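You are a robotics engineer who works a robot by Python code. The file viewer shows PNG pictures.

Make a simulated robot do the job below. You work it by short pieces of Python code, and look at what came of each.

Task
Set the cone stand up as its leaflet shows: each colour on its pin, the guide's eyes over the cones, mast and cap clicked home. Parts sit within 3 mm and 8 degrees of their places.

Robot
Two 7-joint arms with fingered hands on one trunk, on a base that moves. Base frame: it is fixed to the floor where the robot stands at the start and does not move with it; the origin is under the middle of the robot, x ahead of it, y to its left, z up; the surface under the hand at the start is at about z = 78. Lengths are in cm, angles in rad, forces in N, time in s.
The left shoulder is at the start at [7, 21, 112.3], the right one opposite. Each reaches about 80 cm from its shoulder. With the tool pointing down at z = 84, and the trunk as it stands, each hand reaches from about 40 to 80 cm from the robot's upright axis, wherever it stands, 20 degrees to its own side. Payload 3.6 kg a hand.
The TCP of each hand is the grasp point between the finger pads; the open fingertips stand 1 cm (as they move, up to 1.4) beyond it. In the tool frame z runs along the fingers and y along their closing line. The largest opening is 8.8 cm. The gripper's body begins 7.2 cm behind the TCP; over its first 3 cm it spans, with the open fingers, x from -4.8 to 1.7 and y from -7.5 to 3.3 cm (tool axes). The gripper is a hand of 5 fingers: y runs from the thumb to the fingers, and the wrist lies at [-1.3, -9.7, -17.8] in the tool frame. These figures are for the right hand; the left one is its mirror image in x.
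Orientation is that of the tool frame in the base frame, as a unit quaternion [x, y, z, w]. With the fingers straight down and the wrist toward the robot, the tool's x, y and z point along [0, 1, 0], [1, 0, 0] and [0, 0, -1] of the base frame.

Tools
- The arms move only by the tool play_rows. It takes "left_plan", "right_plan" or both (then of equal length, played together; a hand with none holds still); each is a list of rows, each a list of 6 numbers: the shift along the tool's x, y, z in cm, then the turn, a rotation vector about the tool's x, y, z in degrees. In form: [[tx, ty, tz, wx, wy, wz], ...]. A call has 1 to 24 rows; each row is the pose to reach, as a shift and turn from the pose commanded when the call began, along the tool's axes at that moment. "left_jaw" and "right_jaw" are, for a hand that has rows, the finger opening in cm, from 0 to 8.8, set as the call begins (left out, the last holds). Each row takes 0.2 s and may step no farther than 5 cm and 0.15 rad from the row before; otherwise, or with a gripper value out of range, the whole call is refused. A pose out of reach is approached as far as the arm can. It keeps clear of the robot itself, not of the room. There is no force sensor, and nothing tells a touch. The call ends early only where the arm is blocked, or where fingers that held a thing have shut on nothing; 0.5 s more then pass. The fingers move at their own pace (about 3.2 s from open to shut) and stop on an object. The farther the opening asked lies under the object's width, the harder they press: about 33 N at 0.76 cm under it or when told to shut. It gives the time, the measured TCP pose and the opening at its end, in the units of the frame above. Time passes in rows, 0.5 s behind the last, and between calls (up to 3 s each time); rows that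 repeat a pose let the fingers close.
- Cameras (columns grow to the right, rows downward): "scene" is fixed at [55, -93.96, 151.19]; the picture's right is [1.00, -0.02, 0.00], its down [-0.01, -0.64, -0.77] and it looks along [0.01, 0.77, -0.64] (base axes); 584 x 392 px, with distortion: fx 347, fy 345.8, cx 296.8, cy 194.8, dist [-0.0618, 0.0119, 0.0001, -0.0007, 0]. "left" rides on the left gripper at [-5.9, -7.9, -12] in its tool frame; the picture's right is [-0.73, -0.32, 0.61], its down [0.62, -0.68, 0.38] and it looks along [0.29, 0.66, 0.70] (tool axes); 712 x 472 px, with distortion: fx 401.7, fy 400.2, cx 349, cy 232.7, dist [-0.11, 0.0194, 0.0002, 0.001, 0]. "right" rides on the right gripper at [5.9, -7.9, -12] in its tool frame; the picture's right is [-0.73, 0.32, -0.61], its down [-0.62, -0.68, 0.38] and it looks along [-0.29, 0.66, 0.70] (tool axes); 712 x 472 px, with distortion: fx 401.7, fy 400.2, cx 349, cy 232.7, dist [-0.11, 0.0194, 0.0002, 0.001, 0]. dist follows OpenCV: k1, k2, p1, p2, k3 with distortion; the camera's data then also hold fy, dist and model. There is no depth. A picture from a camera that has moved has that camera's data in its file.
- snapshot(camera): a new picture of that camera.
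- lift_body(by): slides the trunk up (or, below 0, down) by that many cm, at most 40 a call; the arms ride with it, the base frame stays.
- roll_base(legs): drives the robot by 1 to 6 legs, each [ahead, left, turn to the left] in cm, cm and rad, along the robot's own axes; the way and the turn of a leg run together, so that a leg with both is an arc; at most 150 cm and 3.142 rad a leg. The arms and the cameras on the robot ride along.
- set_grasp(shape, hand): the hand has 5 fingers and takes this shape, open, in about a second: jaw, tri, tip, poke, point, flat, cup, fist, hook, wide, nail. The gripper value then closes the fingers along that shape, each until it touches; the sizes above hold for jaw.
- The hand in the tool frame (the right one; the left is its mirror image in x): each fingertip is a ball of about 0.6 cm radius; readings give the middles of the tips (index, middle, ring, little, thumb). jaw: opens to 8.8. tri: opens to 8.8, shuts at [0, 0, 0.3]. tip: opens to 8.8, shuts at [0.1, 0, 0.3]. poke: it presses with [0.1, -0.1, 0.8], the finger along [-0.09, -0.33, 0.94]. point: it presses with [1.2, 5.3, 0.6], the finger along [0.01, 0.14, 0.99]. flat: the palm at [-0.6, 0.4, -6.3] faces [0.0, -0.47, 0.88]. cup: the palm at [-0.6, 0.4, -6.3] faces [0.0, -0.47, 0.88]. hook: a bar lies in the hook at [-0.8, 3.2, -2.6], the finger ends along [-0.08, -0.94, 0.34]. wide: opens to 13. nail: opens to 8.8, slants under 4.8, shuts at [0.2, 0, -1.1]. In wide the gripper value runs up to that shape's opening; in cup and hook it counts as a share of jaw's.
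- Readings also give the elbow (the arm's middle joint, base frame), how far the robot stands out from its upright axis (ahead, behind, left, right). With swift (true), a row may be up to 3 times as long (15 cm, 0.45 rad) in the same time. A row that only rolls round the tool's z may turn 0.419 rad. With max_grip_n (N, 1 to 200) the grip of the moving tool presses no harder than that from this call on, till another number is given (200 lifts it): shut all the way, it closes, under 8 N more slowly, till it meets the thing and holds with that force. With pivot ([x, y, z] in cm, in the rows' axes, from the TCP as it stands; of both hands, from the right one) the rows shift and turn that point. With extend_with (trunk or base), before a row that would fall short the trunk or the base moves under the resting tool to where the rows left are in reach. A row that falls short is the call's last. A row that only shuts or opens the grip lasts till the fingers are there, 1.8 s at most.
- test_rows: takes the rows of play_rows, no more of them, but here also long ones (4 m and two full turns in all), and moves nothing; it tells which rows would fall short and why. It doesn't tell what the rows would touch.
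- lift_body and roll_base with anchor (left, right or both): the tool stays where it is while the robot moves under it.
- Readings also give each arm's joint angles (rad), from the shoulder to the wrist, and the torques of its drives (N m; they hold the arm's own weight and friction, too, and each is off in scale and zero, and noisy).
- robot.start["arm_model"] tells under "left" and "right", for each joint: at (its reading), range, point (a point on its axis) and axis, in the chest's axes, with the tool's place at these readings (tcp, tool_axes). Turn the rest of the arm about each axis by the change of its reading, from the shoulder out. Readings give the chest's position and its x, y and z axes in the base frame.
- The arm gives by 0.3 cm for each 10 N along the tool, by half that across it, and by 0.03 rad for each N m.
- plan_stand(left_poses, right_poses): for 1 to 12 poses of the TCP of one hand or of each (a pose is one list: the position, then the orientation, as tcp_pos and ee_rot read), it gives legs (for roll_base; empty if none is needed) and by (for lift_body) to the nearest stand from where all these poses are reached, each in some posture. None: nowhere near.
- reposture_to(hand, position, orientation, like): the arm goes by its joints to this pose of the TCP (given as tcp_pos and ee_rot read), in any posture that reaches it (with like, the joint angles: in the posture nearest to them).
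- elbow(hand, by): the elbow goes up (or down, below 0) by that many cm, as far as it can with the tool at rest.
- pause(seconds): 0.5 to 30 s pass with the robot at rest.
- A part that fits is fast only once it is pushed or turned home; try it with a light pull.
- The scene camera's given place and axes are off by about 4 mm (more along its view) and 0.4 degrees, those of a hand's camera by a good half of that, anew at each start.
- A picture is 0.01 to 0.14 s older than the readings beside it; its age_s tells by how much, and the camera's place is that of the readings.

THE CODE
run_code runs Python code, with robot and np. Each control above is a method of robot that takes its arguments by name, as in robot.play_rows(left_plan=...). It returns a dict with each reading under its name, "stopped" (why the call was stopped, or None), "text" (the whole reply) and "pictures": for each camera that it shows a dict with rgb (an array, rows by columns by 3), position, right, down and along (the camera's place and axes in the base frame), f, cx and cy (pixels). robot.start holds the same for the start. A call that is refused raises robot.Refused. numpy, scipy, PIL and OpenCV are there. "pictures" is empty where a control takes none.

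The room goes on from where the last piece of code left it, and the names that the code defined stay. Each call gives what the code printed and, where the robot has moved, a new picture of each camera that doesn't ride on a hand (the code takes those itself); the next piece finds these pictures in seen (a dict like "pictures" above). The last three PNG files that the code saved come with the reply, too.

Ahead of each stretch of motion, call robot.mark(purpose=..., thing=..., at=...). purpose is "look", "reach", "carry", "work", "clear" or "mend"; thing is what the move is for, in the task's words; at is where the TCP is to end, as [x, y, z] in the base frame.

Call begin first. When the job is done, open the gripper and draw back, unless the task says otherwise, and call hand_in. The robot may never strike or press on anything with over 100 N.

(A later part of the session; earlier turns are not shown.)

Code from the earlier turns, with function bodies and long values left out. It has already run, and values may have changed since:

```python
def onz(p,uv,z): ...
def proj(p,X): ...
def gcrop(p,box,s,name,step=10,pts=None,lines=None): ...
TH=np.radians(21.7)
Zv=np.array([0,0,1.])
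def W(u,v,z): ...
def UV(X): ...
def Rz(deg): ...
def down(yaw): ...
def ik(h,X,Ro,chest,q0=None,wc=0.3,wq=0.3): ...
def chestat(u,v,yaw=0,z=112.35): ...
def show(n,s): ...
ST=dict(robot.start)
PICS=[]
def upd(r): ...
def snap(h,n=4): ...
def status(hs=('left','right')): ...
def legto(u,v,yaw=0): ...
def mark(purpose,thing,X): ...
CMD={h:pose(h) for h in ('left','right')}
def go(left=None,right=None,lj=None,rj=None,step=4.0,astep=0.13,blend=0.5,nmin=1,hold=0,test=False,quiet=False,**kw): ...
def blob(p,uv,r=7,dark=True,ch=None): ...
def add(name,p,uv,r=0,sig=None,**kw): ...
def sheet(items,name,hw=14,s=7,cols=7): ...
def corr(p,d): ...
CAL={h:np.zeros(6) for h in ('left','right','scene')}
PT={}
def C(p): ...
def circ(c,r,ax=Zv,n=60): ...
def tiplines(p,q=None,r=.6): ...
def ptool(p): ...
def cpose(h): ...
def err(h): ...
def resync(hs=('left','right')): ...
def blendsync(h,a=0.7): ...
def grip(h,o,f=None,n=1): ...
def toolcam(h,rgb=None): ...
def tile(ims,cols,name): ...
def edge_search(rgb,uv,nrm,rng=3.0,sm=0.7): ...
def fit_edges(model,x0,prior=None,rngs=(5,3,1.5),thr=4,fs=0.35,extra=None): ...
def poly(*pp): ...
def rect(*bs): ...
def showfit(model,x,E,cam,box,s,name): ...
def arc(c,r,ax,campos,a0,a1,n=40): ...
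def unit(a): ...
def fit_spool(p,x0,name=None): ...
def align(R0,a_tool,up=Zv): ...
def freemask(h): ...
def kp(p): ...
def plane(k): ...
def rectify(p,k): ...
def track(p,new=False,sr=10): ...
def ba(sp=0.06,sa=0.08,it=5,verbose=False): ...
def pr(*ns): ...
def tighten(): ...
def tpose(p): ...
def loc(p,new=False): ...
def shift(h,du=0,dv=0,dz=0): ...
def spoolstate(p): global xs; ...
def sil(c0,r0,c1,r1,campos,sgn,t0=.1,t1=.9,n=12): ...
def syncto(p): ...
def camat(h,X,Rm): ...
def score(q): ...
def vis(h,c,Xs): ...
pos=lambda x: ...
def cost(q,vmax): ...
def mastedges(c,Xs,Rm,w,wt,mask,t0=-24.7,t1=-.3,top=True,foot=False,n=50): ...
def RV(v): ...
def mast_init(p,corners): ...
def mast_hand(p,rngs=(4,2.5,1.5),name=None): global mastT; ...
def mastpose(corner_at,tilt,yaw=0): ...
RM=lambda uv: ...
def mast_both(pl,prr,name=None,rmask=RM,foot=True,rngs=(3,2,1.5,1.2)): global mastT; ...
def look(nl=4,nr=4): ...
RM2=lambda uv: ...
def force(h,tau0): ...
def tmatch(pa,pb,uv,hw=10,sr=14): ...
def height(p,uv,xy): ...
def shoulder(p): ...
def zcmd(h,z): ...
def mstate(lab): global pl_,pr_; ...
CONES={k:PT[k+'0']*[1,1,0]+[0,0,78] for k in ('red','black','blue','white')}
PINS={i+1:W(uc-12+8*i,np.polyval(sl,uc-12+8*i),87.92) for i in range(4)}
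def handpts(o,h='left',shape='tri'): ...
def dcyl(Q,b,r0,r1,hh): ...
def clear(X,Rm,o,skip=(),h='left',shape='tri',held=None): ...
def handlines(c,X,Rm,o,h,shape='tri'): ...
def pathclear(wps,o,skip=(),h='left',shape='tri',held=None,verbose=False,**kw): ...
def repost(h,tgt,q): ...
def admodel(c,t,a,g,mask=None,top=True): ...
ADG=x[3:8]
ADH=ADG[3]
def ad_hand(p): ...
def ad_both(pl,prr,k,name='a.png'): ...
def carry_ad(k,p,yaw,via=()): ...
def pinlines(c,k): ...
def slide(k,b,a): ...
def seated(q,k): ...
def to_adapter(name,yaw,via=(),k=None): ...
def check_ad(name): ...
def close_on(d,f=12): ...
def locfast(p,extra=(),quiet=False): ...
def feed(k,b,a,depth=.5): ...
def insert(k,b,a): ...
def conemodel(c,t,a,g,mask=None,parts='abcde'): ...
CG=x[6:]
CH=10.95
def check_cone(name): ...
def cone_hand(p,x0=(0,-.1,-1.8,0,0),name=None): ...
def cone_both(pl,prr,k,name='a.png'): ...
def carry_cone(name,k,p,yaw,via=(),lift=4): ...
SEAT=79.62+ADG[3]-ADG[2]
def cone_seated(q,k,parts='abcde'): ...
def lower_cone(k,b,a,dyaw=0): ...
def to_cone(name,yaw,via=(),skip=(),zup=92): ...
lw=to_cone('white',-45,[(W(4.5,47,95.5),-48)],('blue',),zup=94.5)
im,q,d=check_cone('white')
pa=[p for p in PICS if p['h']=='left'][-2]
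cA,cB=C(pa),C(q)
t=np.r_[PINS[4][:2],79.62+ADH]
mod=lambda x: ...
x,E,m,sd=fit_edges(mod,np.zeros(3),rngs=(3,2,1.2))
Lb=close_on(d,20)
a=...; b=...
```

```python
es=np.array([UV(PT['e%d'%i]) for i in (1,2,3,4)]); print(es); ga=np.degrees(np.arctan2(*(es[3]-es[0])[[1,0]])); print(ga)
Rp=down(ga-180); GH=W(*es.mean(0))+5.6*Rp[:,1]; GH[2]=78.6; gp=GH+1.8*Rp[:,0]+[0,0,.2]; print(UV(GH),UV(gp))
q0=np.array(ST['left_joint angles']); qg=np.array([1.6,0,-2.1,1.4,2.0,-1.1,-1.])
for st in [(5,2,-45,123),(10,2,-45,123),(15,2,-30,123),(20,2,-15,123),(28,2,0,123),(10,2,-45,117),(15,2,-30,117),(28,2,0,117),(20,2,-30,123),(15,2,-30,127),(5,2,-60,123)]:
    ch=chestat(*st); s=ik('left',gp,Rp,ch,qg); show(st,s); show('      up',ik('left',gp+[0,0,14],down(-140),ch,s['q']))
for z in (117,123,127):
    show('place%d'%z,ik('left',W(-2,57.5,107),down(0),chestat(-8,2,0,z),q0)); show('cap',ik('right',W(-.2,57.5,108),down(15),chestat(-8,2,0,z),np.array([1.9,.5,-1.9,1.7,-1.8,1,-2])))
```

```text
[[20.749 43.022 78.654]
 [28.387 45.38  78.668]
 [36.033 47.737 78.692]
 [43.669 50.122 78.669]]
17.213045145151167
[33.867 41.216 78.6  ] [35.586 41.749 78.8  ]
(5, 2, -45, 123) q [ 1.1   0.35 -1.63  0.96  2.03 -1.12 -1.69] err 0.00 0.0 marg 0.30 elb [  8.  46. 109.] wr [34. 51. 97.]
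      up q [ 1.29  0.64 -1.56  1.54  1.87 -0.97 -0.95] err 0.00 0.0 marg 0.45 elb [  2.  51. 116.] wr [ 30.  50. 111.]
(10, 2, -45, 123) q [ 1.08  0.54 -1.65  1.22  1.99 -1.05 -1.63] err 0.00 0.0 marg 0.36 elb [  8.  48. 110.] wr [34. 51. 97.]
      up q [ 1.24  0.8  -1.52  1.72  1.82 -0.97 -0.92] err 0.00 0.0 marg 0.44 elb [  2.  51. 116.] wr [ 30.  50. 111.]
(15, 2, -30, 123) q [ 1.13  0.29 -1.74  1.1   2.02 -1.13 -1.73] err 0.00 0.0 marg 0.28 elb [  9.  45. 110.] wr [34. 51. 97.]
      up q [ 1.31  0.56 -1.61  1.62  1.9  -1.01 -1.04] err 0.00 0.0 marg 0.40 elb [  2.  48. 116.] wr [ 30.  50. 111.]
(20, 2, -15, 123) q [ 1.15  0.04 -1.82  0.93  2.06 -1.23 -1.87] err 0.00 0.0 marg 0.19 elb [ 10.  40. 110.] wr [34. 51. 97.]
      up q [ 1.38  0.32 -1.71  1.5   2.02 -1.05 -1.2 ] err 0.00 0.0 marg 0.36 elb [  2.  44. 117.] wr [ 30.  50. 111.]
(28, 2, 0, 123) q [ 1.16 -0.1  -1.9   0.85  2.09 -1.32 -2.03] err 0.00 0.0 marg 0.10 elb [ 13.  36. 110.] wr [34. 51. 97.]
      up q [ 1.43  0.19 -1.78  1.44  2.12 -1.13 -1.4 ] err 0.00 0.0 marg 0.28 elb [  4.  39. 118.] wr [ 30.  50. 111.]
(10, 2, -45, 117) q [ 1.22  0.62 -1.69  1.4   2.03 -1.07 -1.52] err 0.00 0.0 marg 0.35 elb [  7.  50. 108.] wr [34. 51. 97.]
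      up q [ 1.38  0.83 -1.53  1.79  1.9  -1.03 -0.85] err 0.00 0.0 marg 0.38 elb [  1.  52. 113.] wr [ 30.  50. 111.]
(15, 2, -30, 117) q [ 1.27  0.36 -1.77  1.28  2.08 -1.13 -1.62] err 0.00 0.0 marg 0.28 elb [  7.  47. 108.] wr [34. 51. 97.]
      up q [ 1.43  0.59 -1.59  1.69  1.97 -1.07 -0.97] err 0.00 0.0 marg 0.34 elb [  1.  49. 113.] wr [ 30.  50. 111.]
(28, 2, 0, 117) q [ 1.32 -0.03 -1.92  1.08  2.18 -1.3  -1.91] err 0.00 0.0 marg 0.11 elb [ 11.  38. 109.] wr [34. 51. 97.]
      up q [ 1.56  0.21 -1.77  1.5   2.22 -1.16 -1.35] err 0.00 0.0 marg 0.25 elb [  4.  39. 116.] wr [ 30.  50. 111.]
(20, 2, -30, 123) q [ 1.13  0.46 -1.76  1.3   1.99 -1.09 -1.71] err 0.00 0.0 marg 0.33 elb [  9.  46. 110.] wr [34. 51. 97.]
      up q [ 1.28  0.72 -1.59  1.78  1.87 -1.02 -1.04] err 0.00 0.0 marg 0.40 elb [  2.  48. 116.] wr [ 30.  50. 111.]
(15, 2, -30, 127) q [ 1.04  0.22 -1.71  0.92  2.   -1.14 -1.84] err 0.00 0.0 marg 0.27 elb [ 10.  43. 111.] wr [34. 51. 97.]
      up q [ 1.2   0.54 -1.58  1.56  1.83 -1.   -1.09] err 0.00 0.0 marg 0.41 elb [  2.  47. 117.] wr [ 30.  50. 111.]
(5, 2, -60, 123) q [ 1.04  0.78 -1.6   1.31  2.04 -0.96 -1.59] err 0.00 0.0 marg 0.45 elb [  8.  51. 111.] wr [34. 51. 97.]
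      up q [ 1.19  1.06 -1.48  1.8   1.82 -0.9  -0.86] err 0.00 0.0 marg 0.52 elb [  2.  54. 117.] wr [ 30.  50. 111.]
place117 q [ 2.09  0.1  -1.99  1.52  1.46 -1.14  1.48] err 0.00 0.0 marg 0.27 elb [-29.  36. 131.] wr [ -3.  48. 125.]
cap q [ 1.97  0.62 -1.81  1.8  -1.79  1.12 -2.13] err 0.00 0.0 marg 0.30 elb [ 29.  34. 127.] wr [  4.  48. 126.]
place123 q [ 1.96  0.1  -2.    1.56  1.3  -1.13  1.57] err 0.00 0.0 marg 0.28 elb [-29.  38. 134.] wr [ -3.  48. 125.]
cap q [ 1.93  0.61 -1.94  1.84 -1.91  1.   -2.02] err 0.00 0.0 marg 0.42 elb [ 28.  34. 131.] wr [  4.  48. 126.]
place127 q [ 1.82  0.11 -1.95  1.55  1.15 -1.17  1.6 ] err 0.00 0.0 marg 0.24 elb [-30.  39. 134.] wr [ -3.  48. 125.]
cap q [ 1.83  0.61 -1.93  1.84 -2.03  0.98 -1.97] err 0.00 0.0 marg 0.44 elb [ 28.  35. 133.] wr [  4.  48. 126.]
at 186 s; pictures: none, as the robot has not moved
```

```python
show('pick',ik('left',gp,Rp,chestat(24,-1,-25,123),qg))
CONES['white']=np.r_[PINS[4][:2],SEAT]
mark('clear','white cone',CMD['left'][0]+[0,0,6.5])
grip('left',5.5)
upd(robot.lift_body(by=6.5)); resync(); status()
p,q=look(); ims=[cone_seated(q,4)]; gcrop(q,(0,0,712,472),2,'a.png',50)
c=C(p); t=np.r_[PINS[4][:2],SEAT+CH]; mod=lambda x:conemodel(c,t+x,Zv,CG,rect((380,200,712,350),(430,200,712,472)))+conemodel(C(q),t+x,Zv,CG)
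x,E,m,sd=fit_edges(mod,np.zeros(3),rngs=(3,2,1.2),thr=3); print('white off seat',UV(x),m)
```

```text
pick q [ 1.16  0.42 -1.8   1.2   2.06 -1.16 -1.85] err 0.00 0.0 marg 0.26 elb [ 10.  42. 111.] wr [34. 51. 97.]
left t 188.2 open 5.54 [[-0.74, 3.43, 0.31], [0.71, 3.29, 0.39], [2.07, -0.57, -4.74], [3.12, -0.8, -5.15], [0.04, -3.38, 0.25]] None
t 189.4 stopped None chest [ -7.777   1.986 122.76 ]
left uvz [12.115 52.243 95.45 ] open 5.54 q [ 1.37 -0.1  -1.62  1.29  0.95 -1.03  0.8 ] elb [-23.  38. 117.]
right uvz [ 23.198  44.797 113.7  ] open 1.58 q [ 2.01  1.56 -1.78  1.99 -1.19  1.13 -2.78] elb [ 44.  12. 123.]
left n 49 [ 0.018 -0.06  -0.044 -0.094 -0.084 -0.018] res 0.08
right n 29 [-0.088 -0.04   0.025  0.01  -0.054 -0.055] res 0.05
cone 4 off its seat by [0.065 0.038 0.099] res 0.15
white off seat [0.036 0.039 0.033] 0.19933944338384618
at 189 s; pictures: scene, a.png
```

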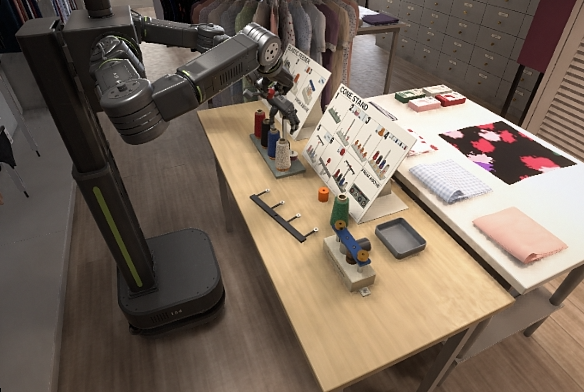

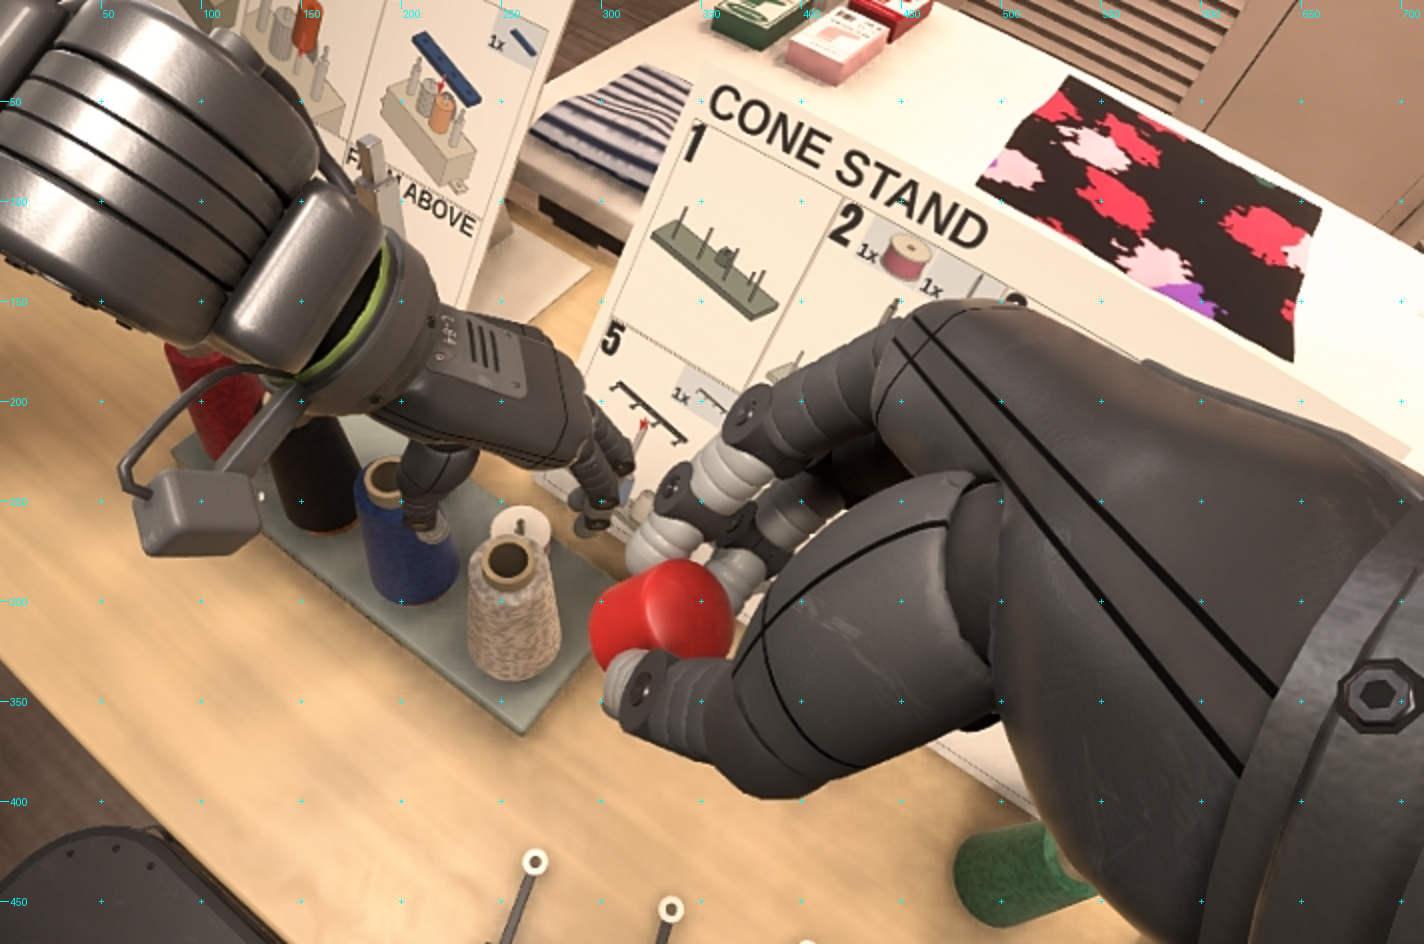

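```python
mark('reach','guide',gp)
r=upd(robot.roll_base(legs=[legto(4,1,-9)])); status(('left',))
r=upd(robot.roll_base(legs=[legto(24,-1,-25)],anchor='left')); status(); print(ST['robot x, y, heading'],np.degrees(ST['robot x, y, heading'][2]-TH)); EPOCH=3
resync()
p=snap('left'); locfast(p); gcrop(p,(0,0,712,472),2,'a.png',50); Lg1=p
lw=[(gp+[0,0,9],Rp)]
go(left=lw+[(gp,Rp)],test=True,astep=.14)
```

```text
t 191.2 stopped None chest [  4.167   0.871 122.85 ]
left uvz [31.527 47.553 95.61 ] open 5.54 q [ 1.37 -0.1  -1.61  1.29  0.95 -1.04  0.8 ] elb [ -6.  39. 116.]
t 196.1 stopped None chest [ 23.882  -0.947 122.82 ]
left uvz [31.718 47.574 95.65 ] open 5.54 q [ 1.35  0.95 -1.62  2.14  0.85 -1.03  0.91] elb [ -5.  42. 118.]
right uvz [ 70.32   24.657 113.74 ] open 1.53 q [ 2.    1.56 -1.78  1.99 -1.18  1.13 -2.78] elb [ 75. -14. 124.]
[7.77, -22.58, -0.062] -25.252338329811103
left n 3 [-0.006 -0.03   0.027  0.037 -0.024 -0.034] res 0.09
18 rows: every row is in reach
left fingertips at the last pose, as now bent (base frame): [[48.8, -19.2, 78.5], [49.8, -20.3, 78.4], [53.7, -19.0, 83.4], [54.4, -19.6, 84.0], [54.6, -15.5, 78.5]]
at 196 s; pictures: scene, a.png
```

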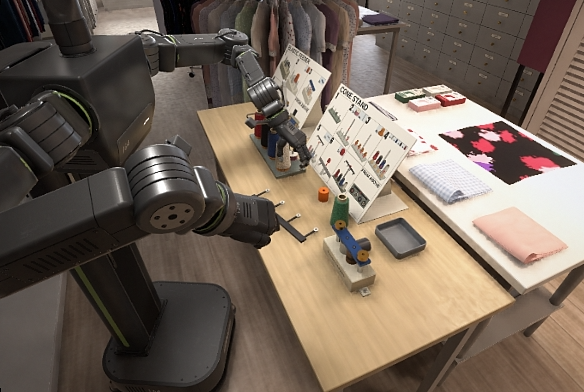

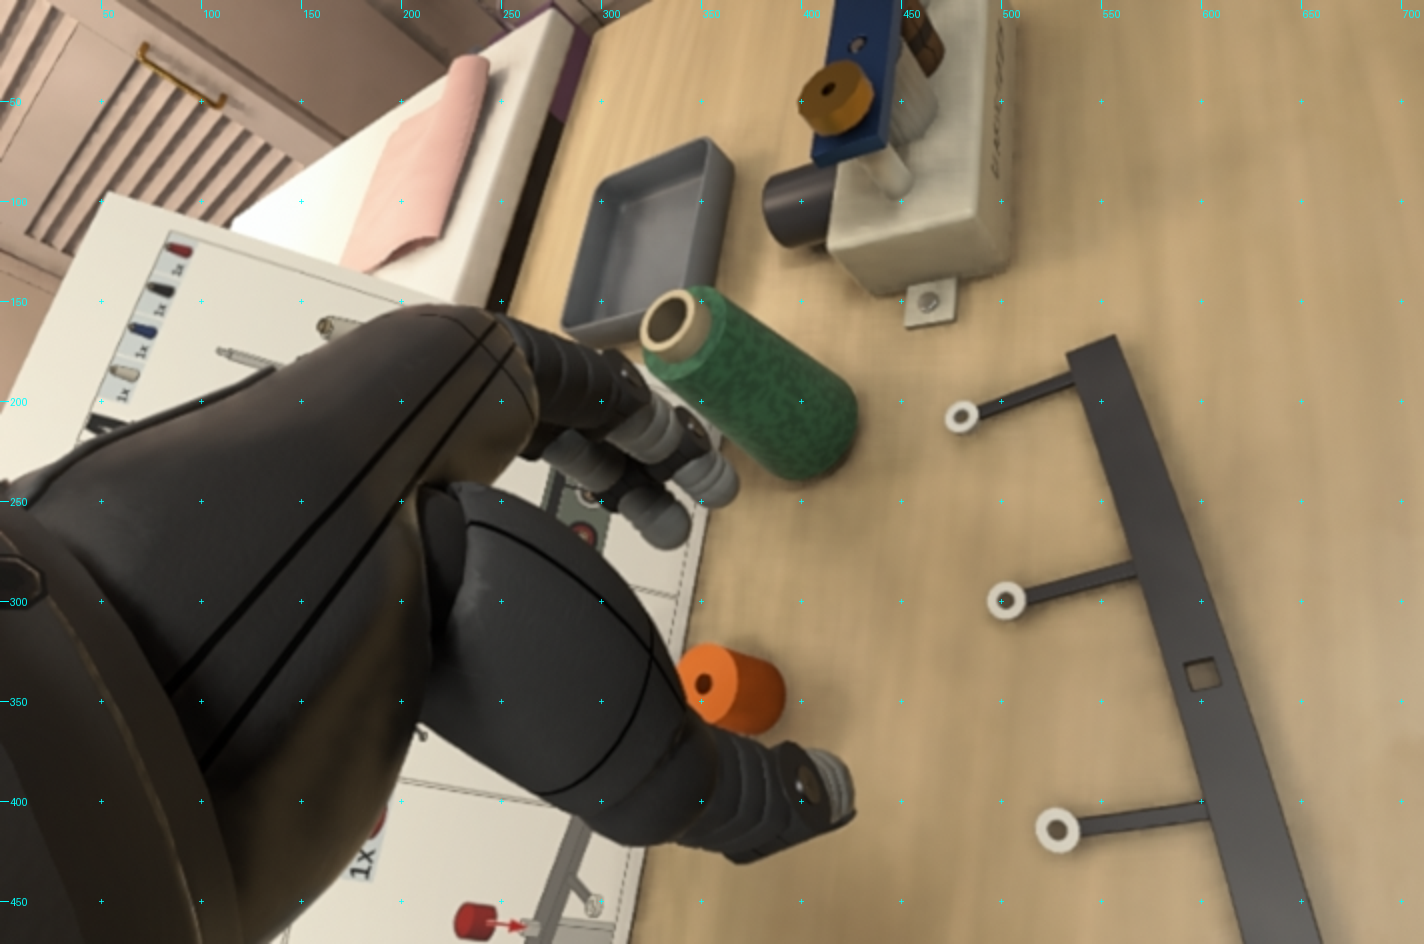

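```python
go(left=[(gp+[0,0,7],Rp)],lj=3.4,astep=.14)
Lg2=snap('left',8)
def eyeobs(p,names,r):
    o=[]
    for n in names:
        uv=proj(C(p),PT[n])[0]
        if vis('left',C(p),PT[n][None])[0]>8: o.append((PT[n],np.array(blob(p,uv,int(round(r*400/np.linalg.norm(PT[n]-p['position'])))+1))))
    return o
locfast(Lg1,eyeobs(Lg1,['e2','e3','e4','knob1'],.65)); locfast(Lg2,eyeobs(Lg2,['e1','e2','e3','e4'],.65))
gcrop(Lg2,(0,0,712,472),2,'a.png',50); gcrop(Lg1,(570,305,635,370),12,'b.png')
```

```text
t 199.7 stopped None chest [ 23.968  -0.949 122.88 ]
left uvz [35.505 41.837 85.98 ] open 3.31 q [ 1.25  0.52 -1.7   1.41  2.01 -1.25 -1.68] elb [  7.  43. 113.]
  left meas-cmd [-0.081  0.088  0.18 ] deg [-0.311  0.336  0.16 ]
left n 7 [ 0.005 -0.041  0.013  0.034 -0.031 -0.016] res 0.10
left n 1 [-0.08  -0.247  0.158  0.064 -0.041 -0.031] res 0.02
at 200 s; pictures: scene, a.png, b.png
```

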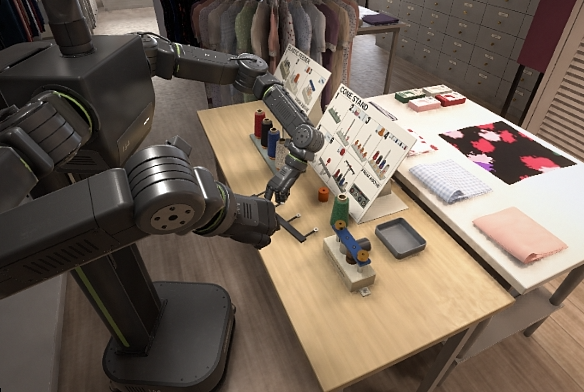

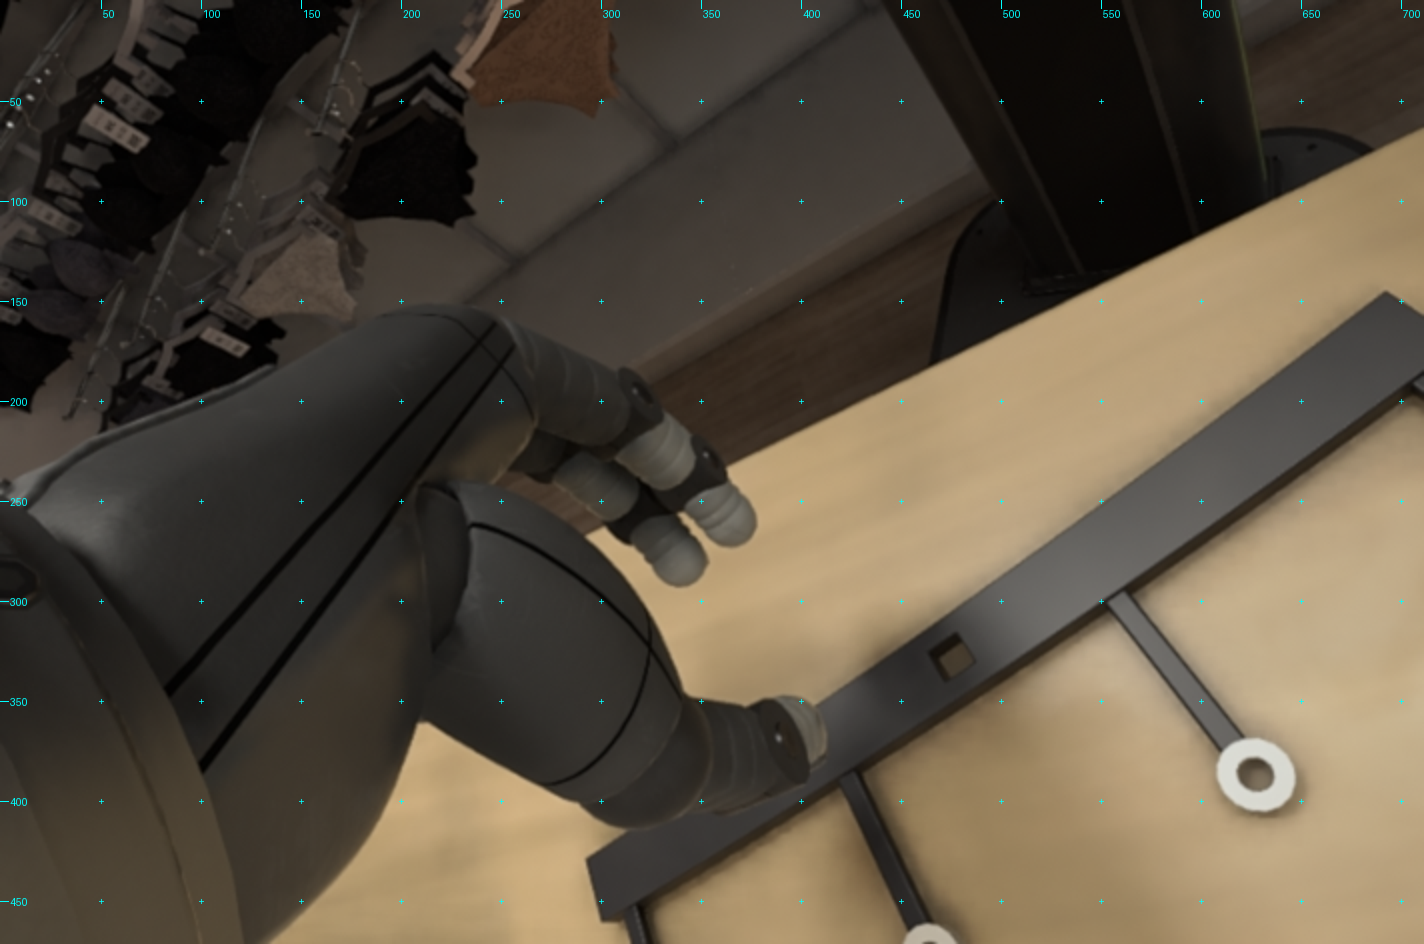

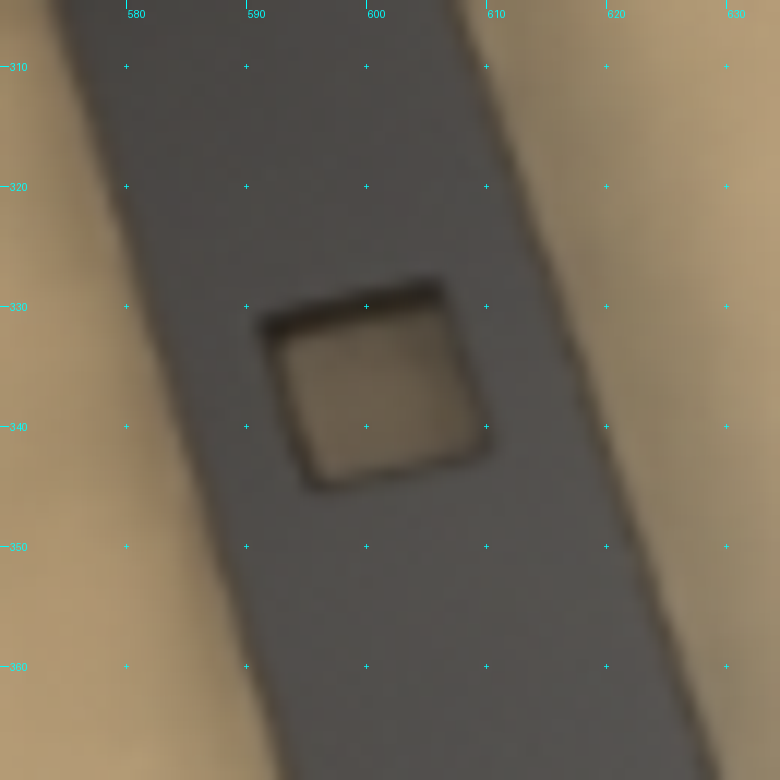

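```python
status()
import inspect
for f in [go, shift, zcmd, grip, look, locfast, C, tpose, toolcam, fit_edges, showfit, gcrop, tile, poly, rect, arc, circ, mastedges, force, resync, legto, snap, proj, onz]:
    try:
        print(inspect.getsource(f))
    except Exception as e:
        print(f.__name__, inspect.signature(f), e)
```

```text
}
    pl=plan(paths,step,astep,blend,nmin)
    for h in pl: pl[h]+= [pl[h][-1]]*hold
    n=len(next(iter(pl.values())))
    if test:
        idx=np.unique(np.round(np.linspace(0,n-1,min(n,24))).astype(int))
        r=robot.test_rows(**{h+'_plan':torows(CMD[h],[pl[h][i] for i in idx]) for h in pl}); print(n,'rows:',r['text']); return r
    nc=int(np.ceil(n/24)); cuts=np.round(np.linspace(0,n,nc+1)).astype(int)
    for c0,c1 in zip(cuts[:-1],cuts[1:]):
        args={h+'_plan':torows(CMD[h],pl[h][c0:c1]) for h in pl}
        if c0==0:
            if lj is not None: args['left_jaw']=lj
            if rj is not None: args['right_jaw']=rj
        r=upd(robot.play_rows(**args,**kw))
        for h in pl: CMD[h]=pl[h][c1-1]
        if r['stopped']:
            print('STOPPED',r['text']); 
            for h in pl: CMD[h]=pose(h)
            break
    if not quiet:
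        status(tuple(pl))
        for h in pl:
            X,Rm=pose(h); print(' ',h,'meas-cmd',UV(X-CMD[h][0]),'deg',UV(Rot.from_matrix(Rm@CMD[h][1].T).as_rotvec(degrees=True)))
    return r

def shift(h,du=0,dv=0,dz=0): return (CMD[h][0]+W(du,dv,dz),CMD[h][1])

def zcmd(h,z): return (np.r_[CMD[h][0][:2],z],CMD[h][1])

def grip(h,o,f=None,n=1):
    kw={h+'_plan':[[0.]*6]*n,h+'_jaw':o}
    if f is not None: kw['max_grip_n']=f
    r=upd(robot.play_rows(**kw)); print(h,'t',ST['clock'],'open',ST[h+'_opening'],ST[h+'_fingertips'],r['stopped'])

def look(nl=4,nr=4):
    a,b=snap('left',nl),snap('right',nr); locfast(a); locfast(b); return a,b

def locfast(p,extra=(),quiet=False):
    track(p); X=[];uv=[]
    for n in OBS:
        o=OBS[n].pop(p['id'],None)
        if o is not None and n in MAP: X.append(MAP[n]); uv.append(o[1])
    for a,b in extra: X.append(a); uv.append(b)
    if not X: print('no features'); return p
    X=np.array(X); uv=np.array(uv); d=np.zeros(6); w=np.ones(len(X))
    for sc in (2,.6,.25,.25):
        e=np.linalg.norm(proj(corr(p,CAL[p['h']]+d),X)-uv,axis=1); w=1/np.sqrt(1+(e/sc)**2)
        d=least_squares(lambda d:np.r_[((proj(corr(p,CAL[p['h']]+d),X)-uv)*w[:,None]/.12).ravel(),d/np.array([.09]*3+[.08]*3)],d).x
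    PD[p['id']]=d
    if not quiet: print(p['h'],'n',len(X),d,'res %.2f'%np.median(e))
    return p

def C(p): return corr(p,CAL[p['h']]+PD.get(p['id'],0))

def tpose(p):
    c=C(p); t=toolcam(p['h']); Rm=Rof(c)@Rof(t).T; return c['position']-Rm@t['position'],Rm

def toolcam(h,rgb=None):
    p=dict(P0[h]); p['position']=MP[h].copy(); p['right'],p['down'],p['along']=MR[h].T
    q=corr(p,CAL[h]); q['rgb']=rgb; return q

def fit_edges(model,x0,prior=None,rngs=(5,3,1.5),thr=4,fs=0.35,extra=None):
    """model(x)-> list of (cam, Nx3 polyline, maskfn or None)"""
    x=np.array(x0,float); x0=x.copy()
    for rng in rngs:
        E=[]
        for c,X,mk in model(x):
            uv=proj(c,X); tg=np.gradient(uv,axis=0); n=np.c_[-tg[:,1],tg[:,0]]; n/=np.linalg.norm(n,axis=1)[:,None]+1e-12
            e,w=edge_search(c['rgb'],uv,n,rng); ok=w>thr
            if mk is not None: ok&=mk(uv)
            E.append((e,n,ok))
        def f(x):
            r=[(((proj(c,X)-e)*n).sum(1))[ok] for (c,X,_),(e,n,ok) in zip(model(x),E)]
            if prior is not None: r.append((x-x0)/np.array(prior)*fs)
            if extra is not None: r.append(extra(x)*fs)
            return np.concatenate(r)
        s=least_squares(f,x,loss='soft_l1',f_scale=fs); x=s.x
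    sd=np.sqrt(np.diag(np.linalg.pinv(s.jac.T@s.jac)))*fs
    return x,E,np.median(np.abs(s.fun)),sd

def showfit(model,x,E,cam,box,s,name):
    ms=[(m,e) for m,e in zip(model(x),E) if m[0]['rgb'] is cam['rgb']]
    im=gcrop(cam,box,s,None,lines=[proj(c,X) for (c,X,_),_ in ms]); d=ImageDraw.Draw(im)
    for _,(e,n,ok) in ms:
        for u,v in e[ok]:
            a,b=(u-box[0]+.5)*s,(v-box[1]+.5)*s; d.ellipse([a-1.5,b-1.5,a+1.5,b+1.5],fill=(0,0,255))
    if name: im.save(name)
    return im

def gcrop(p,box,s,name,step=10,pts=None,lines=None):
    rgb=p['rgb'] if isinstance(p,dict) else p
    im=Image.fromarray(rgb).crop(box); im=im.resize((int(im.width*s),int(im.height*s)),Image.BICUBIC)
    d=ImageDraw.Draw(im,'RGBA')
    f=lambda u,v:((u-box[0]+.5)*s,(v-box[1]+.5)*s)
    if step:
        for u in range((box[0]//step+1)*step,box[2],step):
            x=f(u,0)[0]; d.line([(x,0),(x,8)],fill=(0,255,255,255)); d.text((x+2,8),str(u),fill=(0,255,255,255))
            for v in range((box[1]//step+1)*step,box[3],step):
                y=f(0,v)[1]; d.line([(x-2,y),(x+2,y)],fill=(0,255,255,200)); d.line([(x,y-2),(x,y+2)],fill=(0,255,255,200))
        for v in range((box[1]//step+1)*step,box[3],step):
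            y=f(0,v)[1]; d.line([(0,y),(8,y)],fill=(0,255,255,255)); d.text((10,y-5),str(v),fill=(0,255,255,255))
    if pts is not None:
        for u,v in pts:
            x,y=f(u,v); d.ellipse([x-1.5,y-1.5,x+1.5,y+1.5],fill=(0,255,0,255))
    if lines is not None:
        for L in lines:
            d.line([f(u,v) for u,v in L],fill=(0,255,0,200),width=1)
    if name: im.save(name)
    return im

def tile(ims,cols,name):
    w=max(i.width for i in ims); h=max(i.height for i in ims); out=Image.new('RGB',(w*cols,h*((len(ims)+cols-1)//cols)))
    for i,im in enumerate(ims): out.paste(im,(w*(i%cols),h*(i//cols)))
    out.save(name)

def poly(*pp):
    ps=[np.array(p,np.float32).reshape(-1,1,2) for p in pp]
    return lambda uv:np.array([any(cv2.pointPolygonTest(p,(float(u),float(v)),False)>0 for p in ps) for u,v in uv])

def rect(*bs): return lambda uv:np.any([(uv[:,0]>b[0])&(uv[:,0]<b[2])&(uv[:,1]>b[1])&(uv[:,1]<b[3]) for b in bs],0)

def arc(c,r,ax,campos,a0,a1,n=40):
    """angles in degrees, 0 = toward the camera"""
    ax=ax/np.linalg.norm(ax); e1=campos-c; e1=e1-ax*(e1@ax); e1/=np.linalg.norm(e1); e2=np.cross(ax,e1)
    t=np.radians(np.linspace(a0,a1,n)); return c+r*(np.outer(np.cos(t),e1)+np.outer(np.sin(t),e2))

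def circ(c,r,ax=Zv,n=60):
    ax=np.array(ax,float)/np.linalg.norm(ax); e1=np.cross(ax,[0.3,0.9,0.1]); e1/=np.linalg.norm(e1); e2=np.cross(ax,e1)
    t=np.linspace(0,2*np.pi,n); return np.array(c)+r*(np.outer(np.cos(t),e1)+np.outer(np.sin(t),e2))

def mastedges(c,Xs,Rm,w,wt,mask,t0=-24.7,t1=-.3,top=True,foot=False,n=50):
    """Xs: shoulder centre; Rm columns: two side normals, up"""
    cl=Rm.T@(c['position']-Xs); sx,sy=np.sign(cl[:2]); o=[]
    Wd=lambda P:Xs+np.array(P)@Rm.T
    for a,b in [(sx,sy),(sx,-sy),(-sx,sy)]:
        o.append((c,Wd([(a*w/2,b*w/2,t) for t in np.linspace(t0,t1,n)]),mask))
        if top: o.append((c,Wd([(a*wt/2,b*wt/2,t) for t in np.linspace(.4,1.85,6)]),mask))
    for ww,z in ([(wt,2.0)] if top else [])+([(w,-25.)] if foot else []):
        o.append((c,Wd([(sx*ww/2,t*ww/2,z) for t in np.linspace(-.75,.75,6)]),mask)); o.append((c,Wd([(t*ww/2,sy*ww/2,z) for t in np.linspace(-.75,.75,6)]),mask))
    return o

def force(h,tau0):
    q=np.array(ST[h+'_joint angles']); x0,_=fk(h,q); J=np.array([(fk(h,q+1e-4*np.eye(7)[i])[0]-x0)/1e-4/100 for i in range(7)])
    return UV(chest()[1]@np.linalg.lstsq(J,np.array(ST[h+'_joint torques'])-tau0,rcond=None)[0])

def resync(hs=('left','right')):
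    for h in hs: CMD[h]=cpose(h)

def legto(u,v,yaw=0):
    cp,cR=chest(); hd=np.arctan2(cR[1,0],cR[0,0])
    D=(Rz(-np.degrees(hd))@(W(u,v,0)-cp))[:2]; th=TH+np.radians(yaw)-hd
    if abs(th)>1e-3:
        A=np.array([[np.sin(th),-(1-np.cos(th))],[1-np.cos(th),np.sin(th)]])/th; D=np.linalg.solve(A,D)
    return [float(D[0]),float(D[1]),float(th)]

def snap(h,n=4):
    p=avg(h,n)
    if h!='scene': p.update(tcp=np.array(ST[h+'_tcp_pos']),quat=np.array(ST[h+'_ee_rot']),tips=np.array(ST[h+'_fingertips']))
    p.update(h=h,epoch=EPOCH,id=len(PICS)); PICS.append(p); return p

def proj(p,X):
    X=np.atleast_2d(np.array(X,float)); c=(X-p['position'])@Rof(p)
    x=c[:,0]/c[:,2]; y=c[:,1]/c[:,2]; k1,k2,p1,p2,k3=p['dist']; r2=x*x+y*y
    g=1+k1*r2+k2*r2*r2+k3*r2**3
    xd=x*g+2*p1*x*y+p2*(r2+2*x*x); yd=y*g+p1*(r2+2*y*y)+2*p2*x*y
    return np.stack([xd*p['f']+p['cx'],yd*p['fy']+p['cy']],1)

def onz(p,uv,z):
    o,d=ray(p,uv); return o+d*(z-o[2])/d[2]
at 200 s; pictures: none, as the robot has not moved
```

```python
status()
Lg3=snap('left',6); locfast(Lg3)
gcrop(Lg1,(0,0,712,472),2,'a.png',50)
gcrop(Lg3,(0,0,712,472),2,'b.png',50)
print({k:UV(PT[k]) for k in PT if k[0]=='e' or k[0]=='g'}, UV(GH) if 'GH' in globals() else None, GH, gp)
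```

```text
t 199.7 stopped None chest [ 23.968  -0.949 122.88 ]
left uvz [35.505 41.837 85.98 ] open 3.31 q [ 1.25  0.52 -1.7   1.41  2.01 -1.25 -1.68] elb [  7.  43. 113.]
right uvz [ 70.359  24.62  113.72 ] open 1.58 q [ 2.01  1.56 -1.78  1.99 -1.19  1.13 -2.78] elb [ 75. -14. 124.]
no features
{'e4': array([43.669, 50.122, 78.669]), 'e3': array([36.033, 47.737, 78.692]), 'e2': array([28.387, 45.38 , 78.668]), 'e1': array([20.749, 43.022, 78.654]), 'green': array([43.916, 57.732, 88.883])} [33.867 41.216 78.6  ] [ 50.817 -16.227  78.6  ] [ 51.948 -17.628  78.8  ]
at 200 s; pictures: a.png, b.png
```

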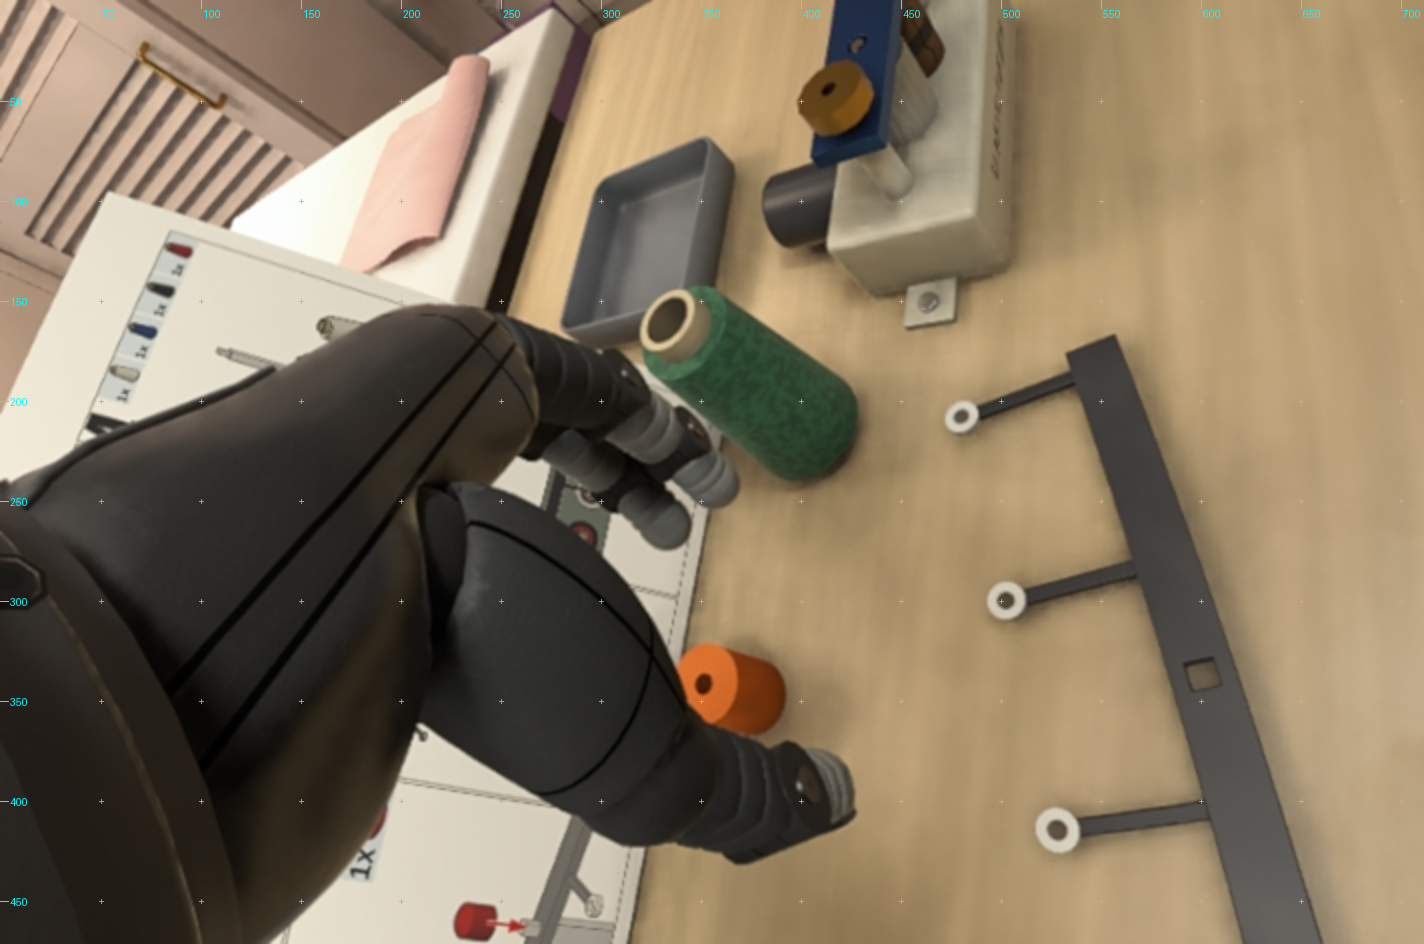

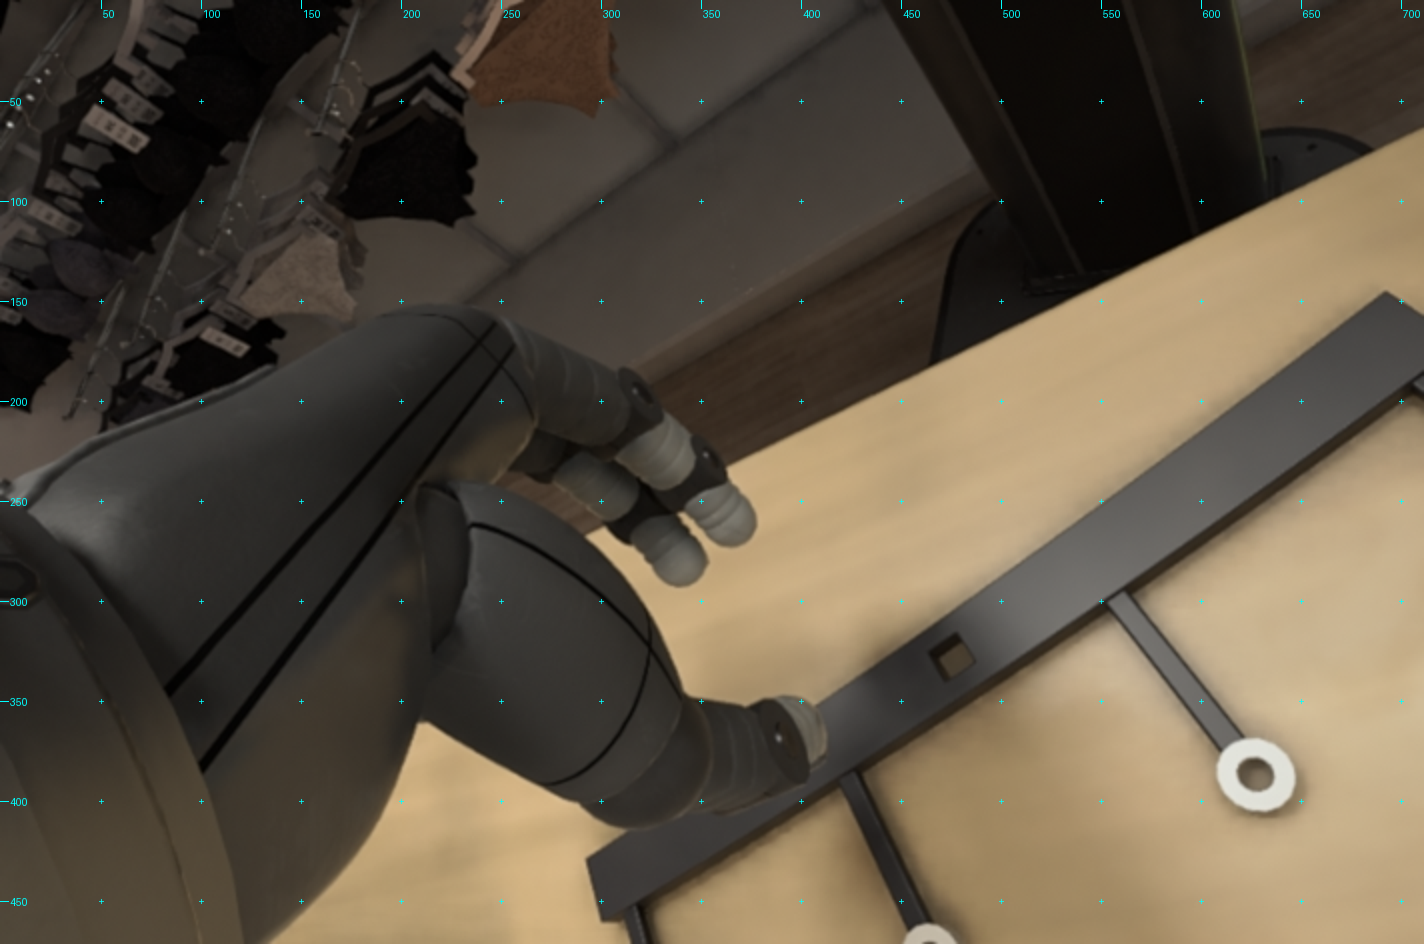

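```python
def seg(a,b,n=12): return np.linspace(np.array(a,float),np.array(b,float),n)
def guideedges(c,X,Rm,G,mask,bottom=True,eyes=True,hole=True,lowhole=False):
    L,w,t,hh,ey,er,ez,ei=G
    Wd=lambda P:X+np.array(P)@Rm.T
    cl=Rm.T@(c['position']-X); o=[]
    o.append((c,Wd(seg((-L+.3,-w,0),(L-.3,-w,0),80)),mask))
    for a,b in [(-11.4,-4.6),(-3.4,3.4),(4.6,11.4)]:
        o.append((c,Wd(seg((a,w,0),(b,w,0),22)),mask))
        if bottom and cl[1]>w+3: o.append((c,Wd(seg((a,w,-t),(b,w,-t),22)),mask))
    if bottom and cl[1]<-w-3: o.append((c,Wd(seg((-L+.3,-w,-t),(L-.3,-w,-t),80)),mask))
    for s in (-1,1): o.append((c,Wd(seg((s*L,-w*.8,0),(s*L,w*.8,0),10)),mask))
    if hole:
      for s in (-1,1):
        o.append((c,Wd(seg((s*hh,-hh*.7,0),(s*hh,hh*.7,0),10)),mask)); o.append((c,Wd(seg((-hh*.7,s*hh,0),(hh*.7,s*hh,0),10)),mask))
    if eyes:
        for a in (-12,-4,4,12):
            o.append((c,arc(Wd((a,ey,ez)),er,Rm[:,2],c['position'],90,270,20),mask))
            o.append((c,arc(Wd((a,ey,ez)),ei,Rm[:,2],c['position'],-180,180,20),mask))
    return o
RT=lambda yaw: Rz(np.degrees(TH)-90+yaw)
print(UV(RT(0)[:,0]),UV(RT(0)[:,1]))
m3=lambda uv:~poly([(200,230),(345,345),(400,340),(420,360),(415,392),(380,410),(290,420),(200,400)])(uv)
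def gm(x):
    X=W(x[0],x[1],78+x[5]); Rm=RT(x[2]); G=x[3:11]
    return guideedges(C(Lg1),X,Rm,G,None,bottom=False)+guideedges(corr(Lg3,CAL['left']+x[11:17]),X,Rm,G,m3)
x0=[33.87,41.22,17.2,13.2,1.0,.6,.45,5.6,.7,.08,.33]+[0]*6
x,E,res,sd=fit_edges(gm,x0,prior=[.5,.5,2,.5,.3,.2,.1,.2,.2,.1,.1]+[.09]*3+[.08]*3,rngs=(6,4,2,1.5),thr=3)
print(x,res,sd)
tile([showfit(gm,x,E,Lg1,(450,150,712,472),3,None),showfit(gm,x,E,Lg3,(400,150,712,472),3,None)],2,'a.png')
showfit(gm,x,E,Lg3,(440,290,520,370),10,'b.png')
```

```text
[1. 0. 0.] [-0.  1.  0.]
[33.85  41.219 17.251 13.125  1.023  0.568  0.382  5.572  0.321  0.159  0.317 -0.105  0.06  -0.021  0.254  0.026 -0.514] 0.13164317367621703 [0.004 0.003 0.018 0.011 0.003 0.017 0.003 0.004 0.004 0.019 0.003 0.027 0.043 0.022 0.105 0.076 0.048]
at 200 s; pictures: a.png, b.png
```

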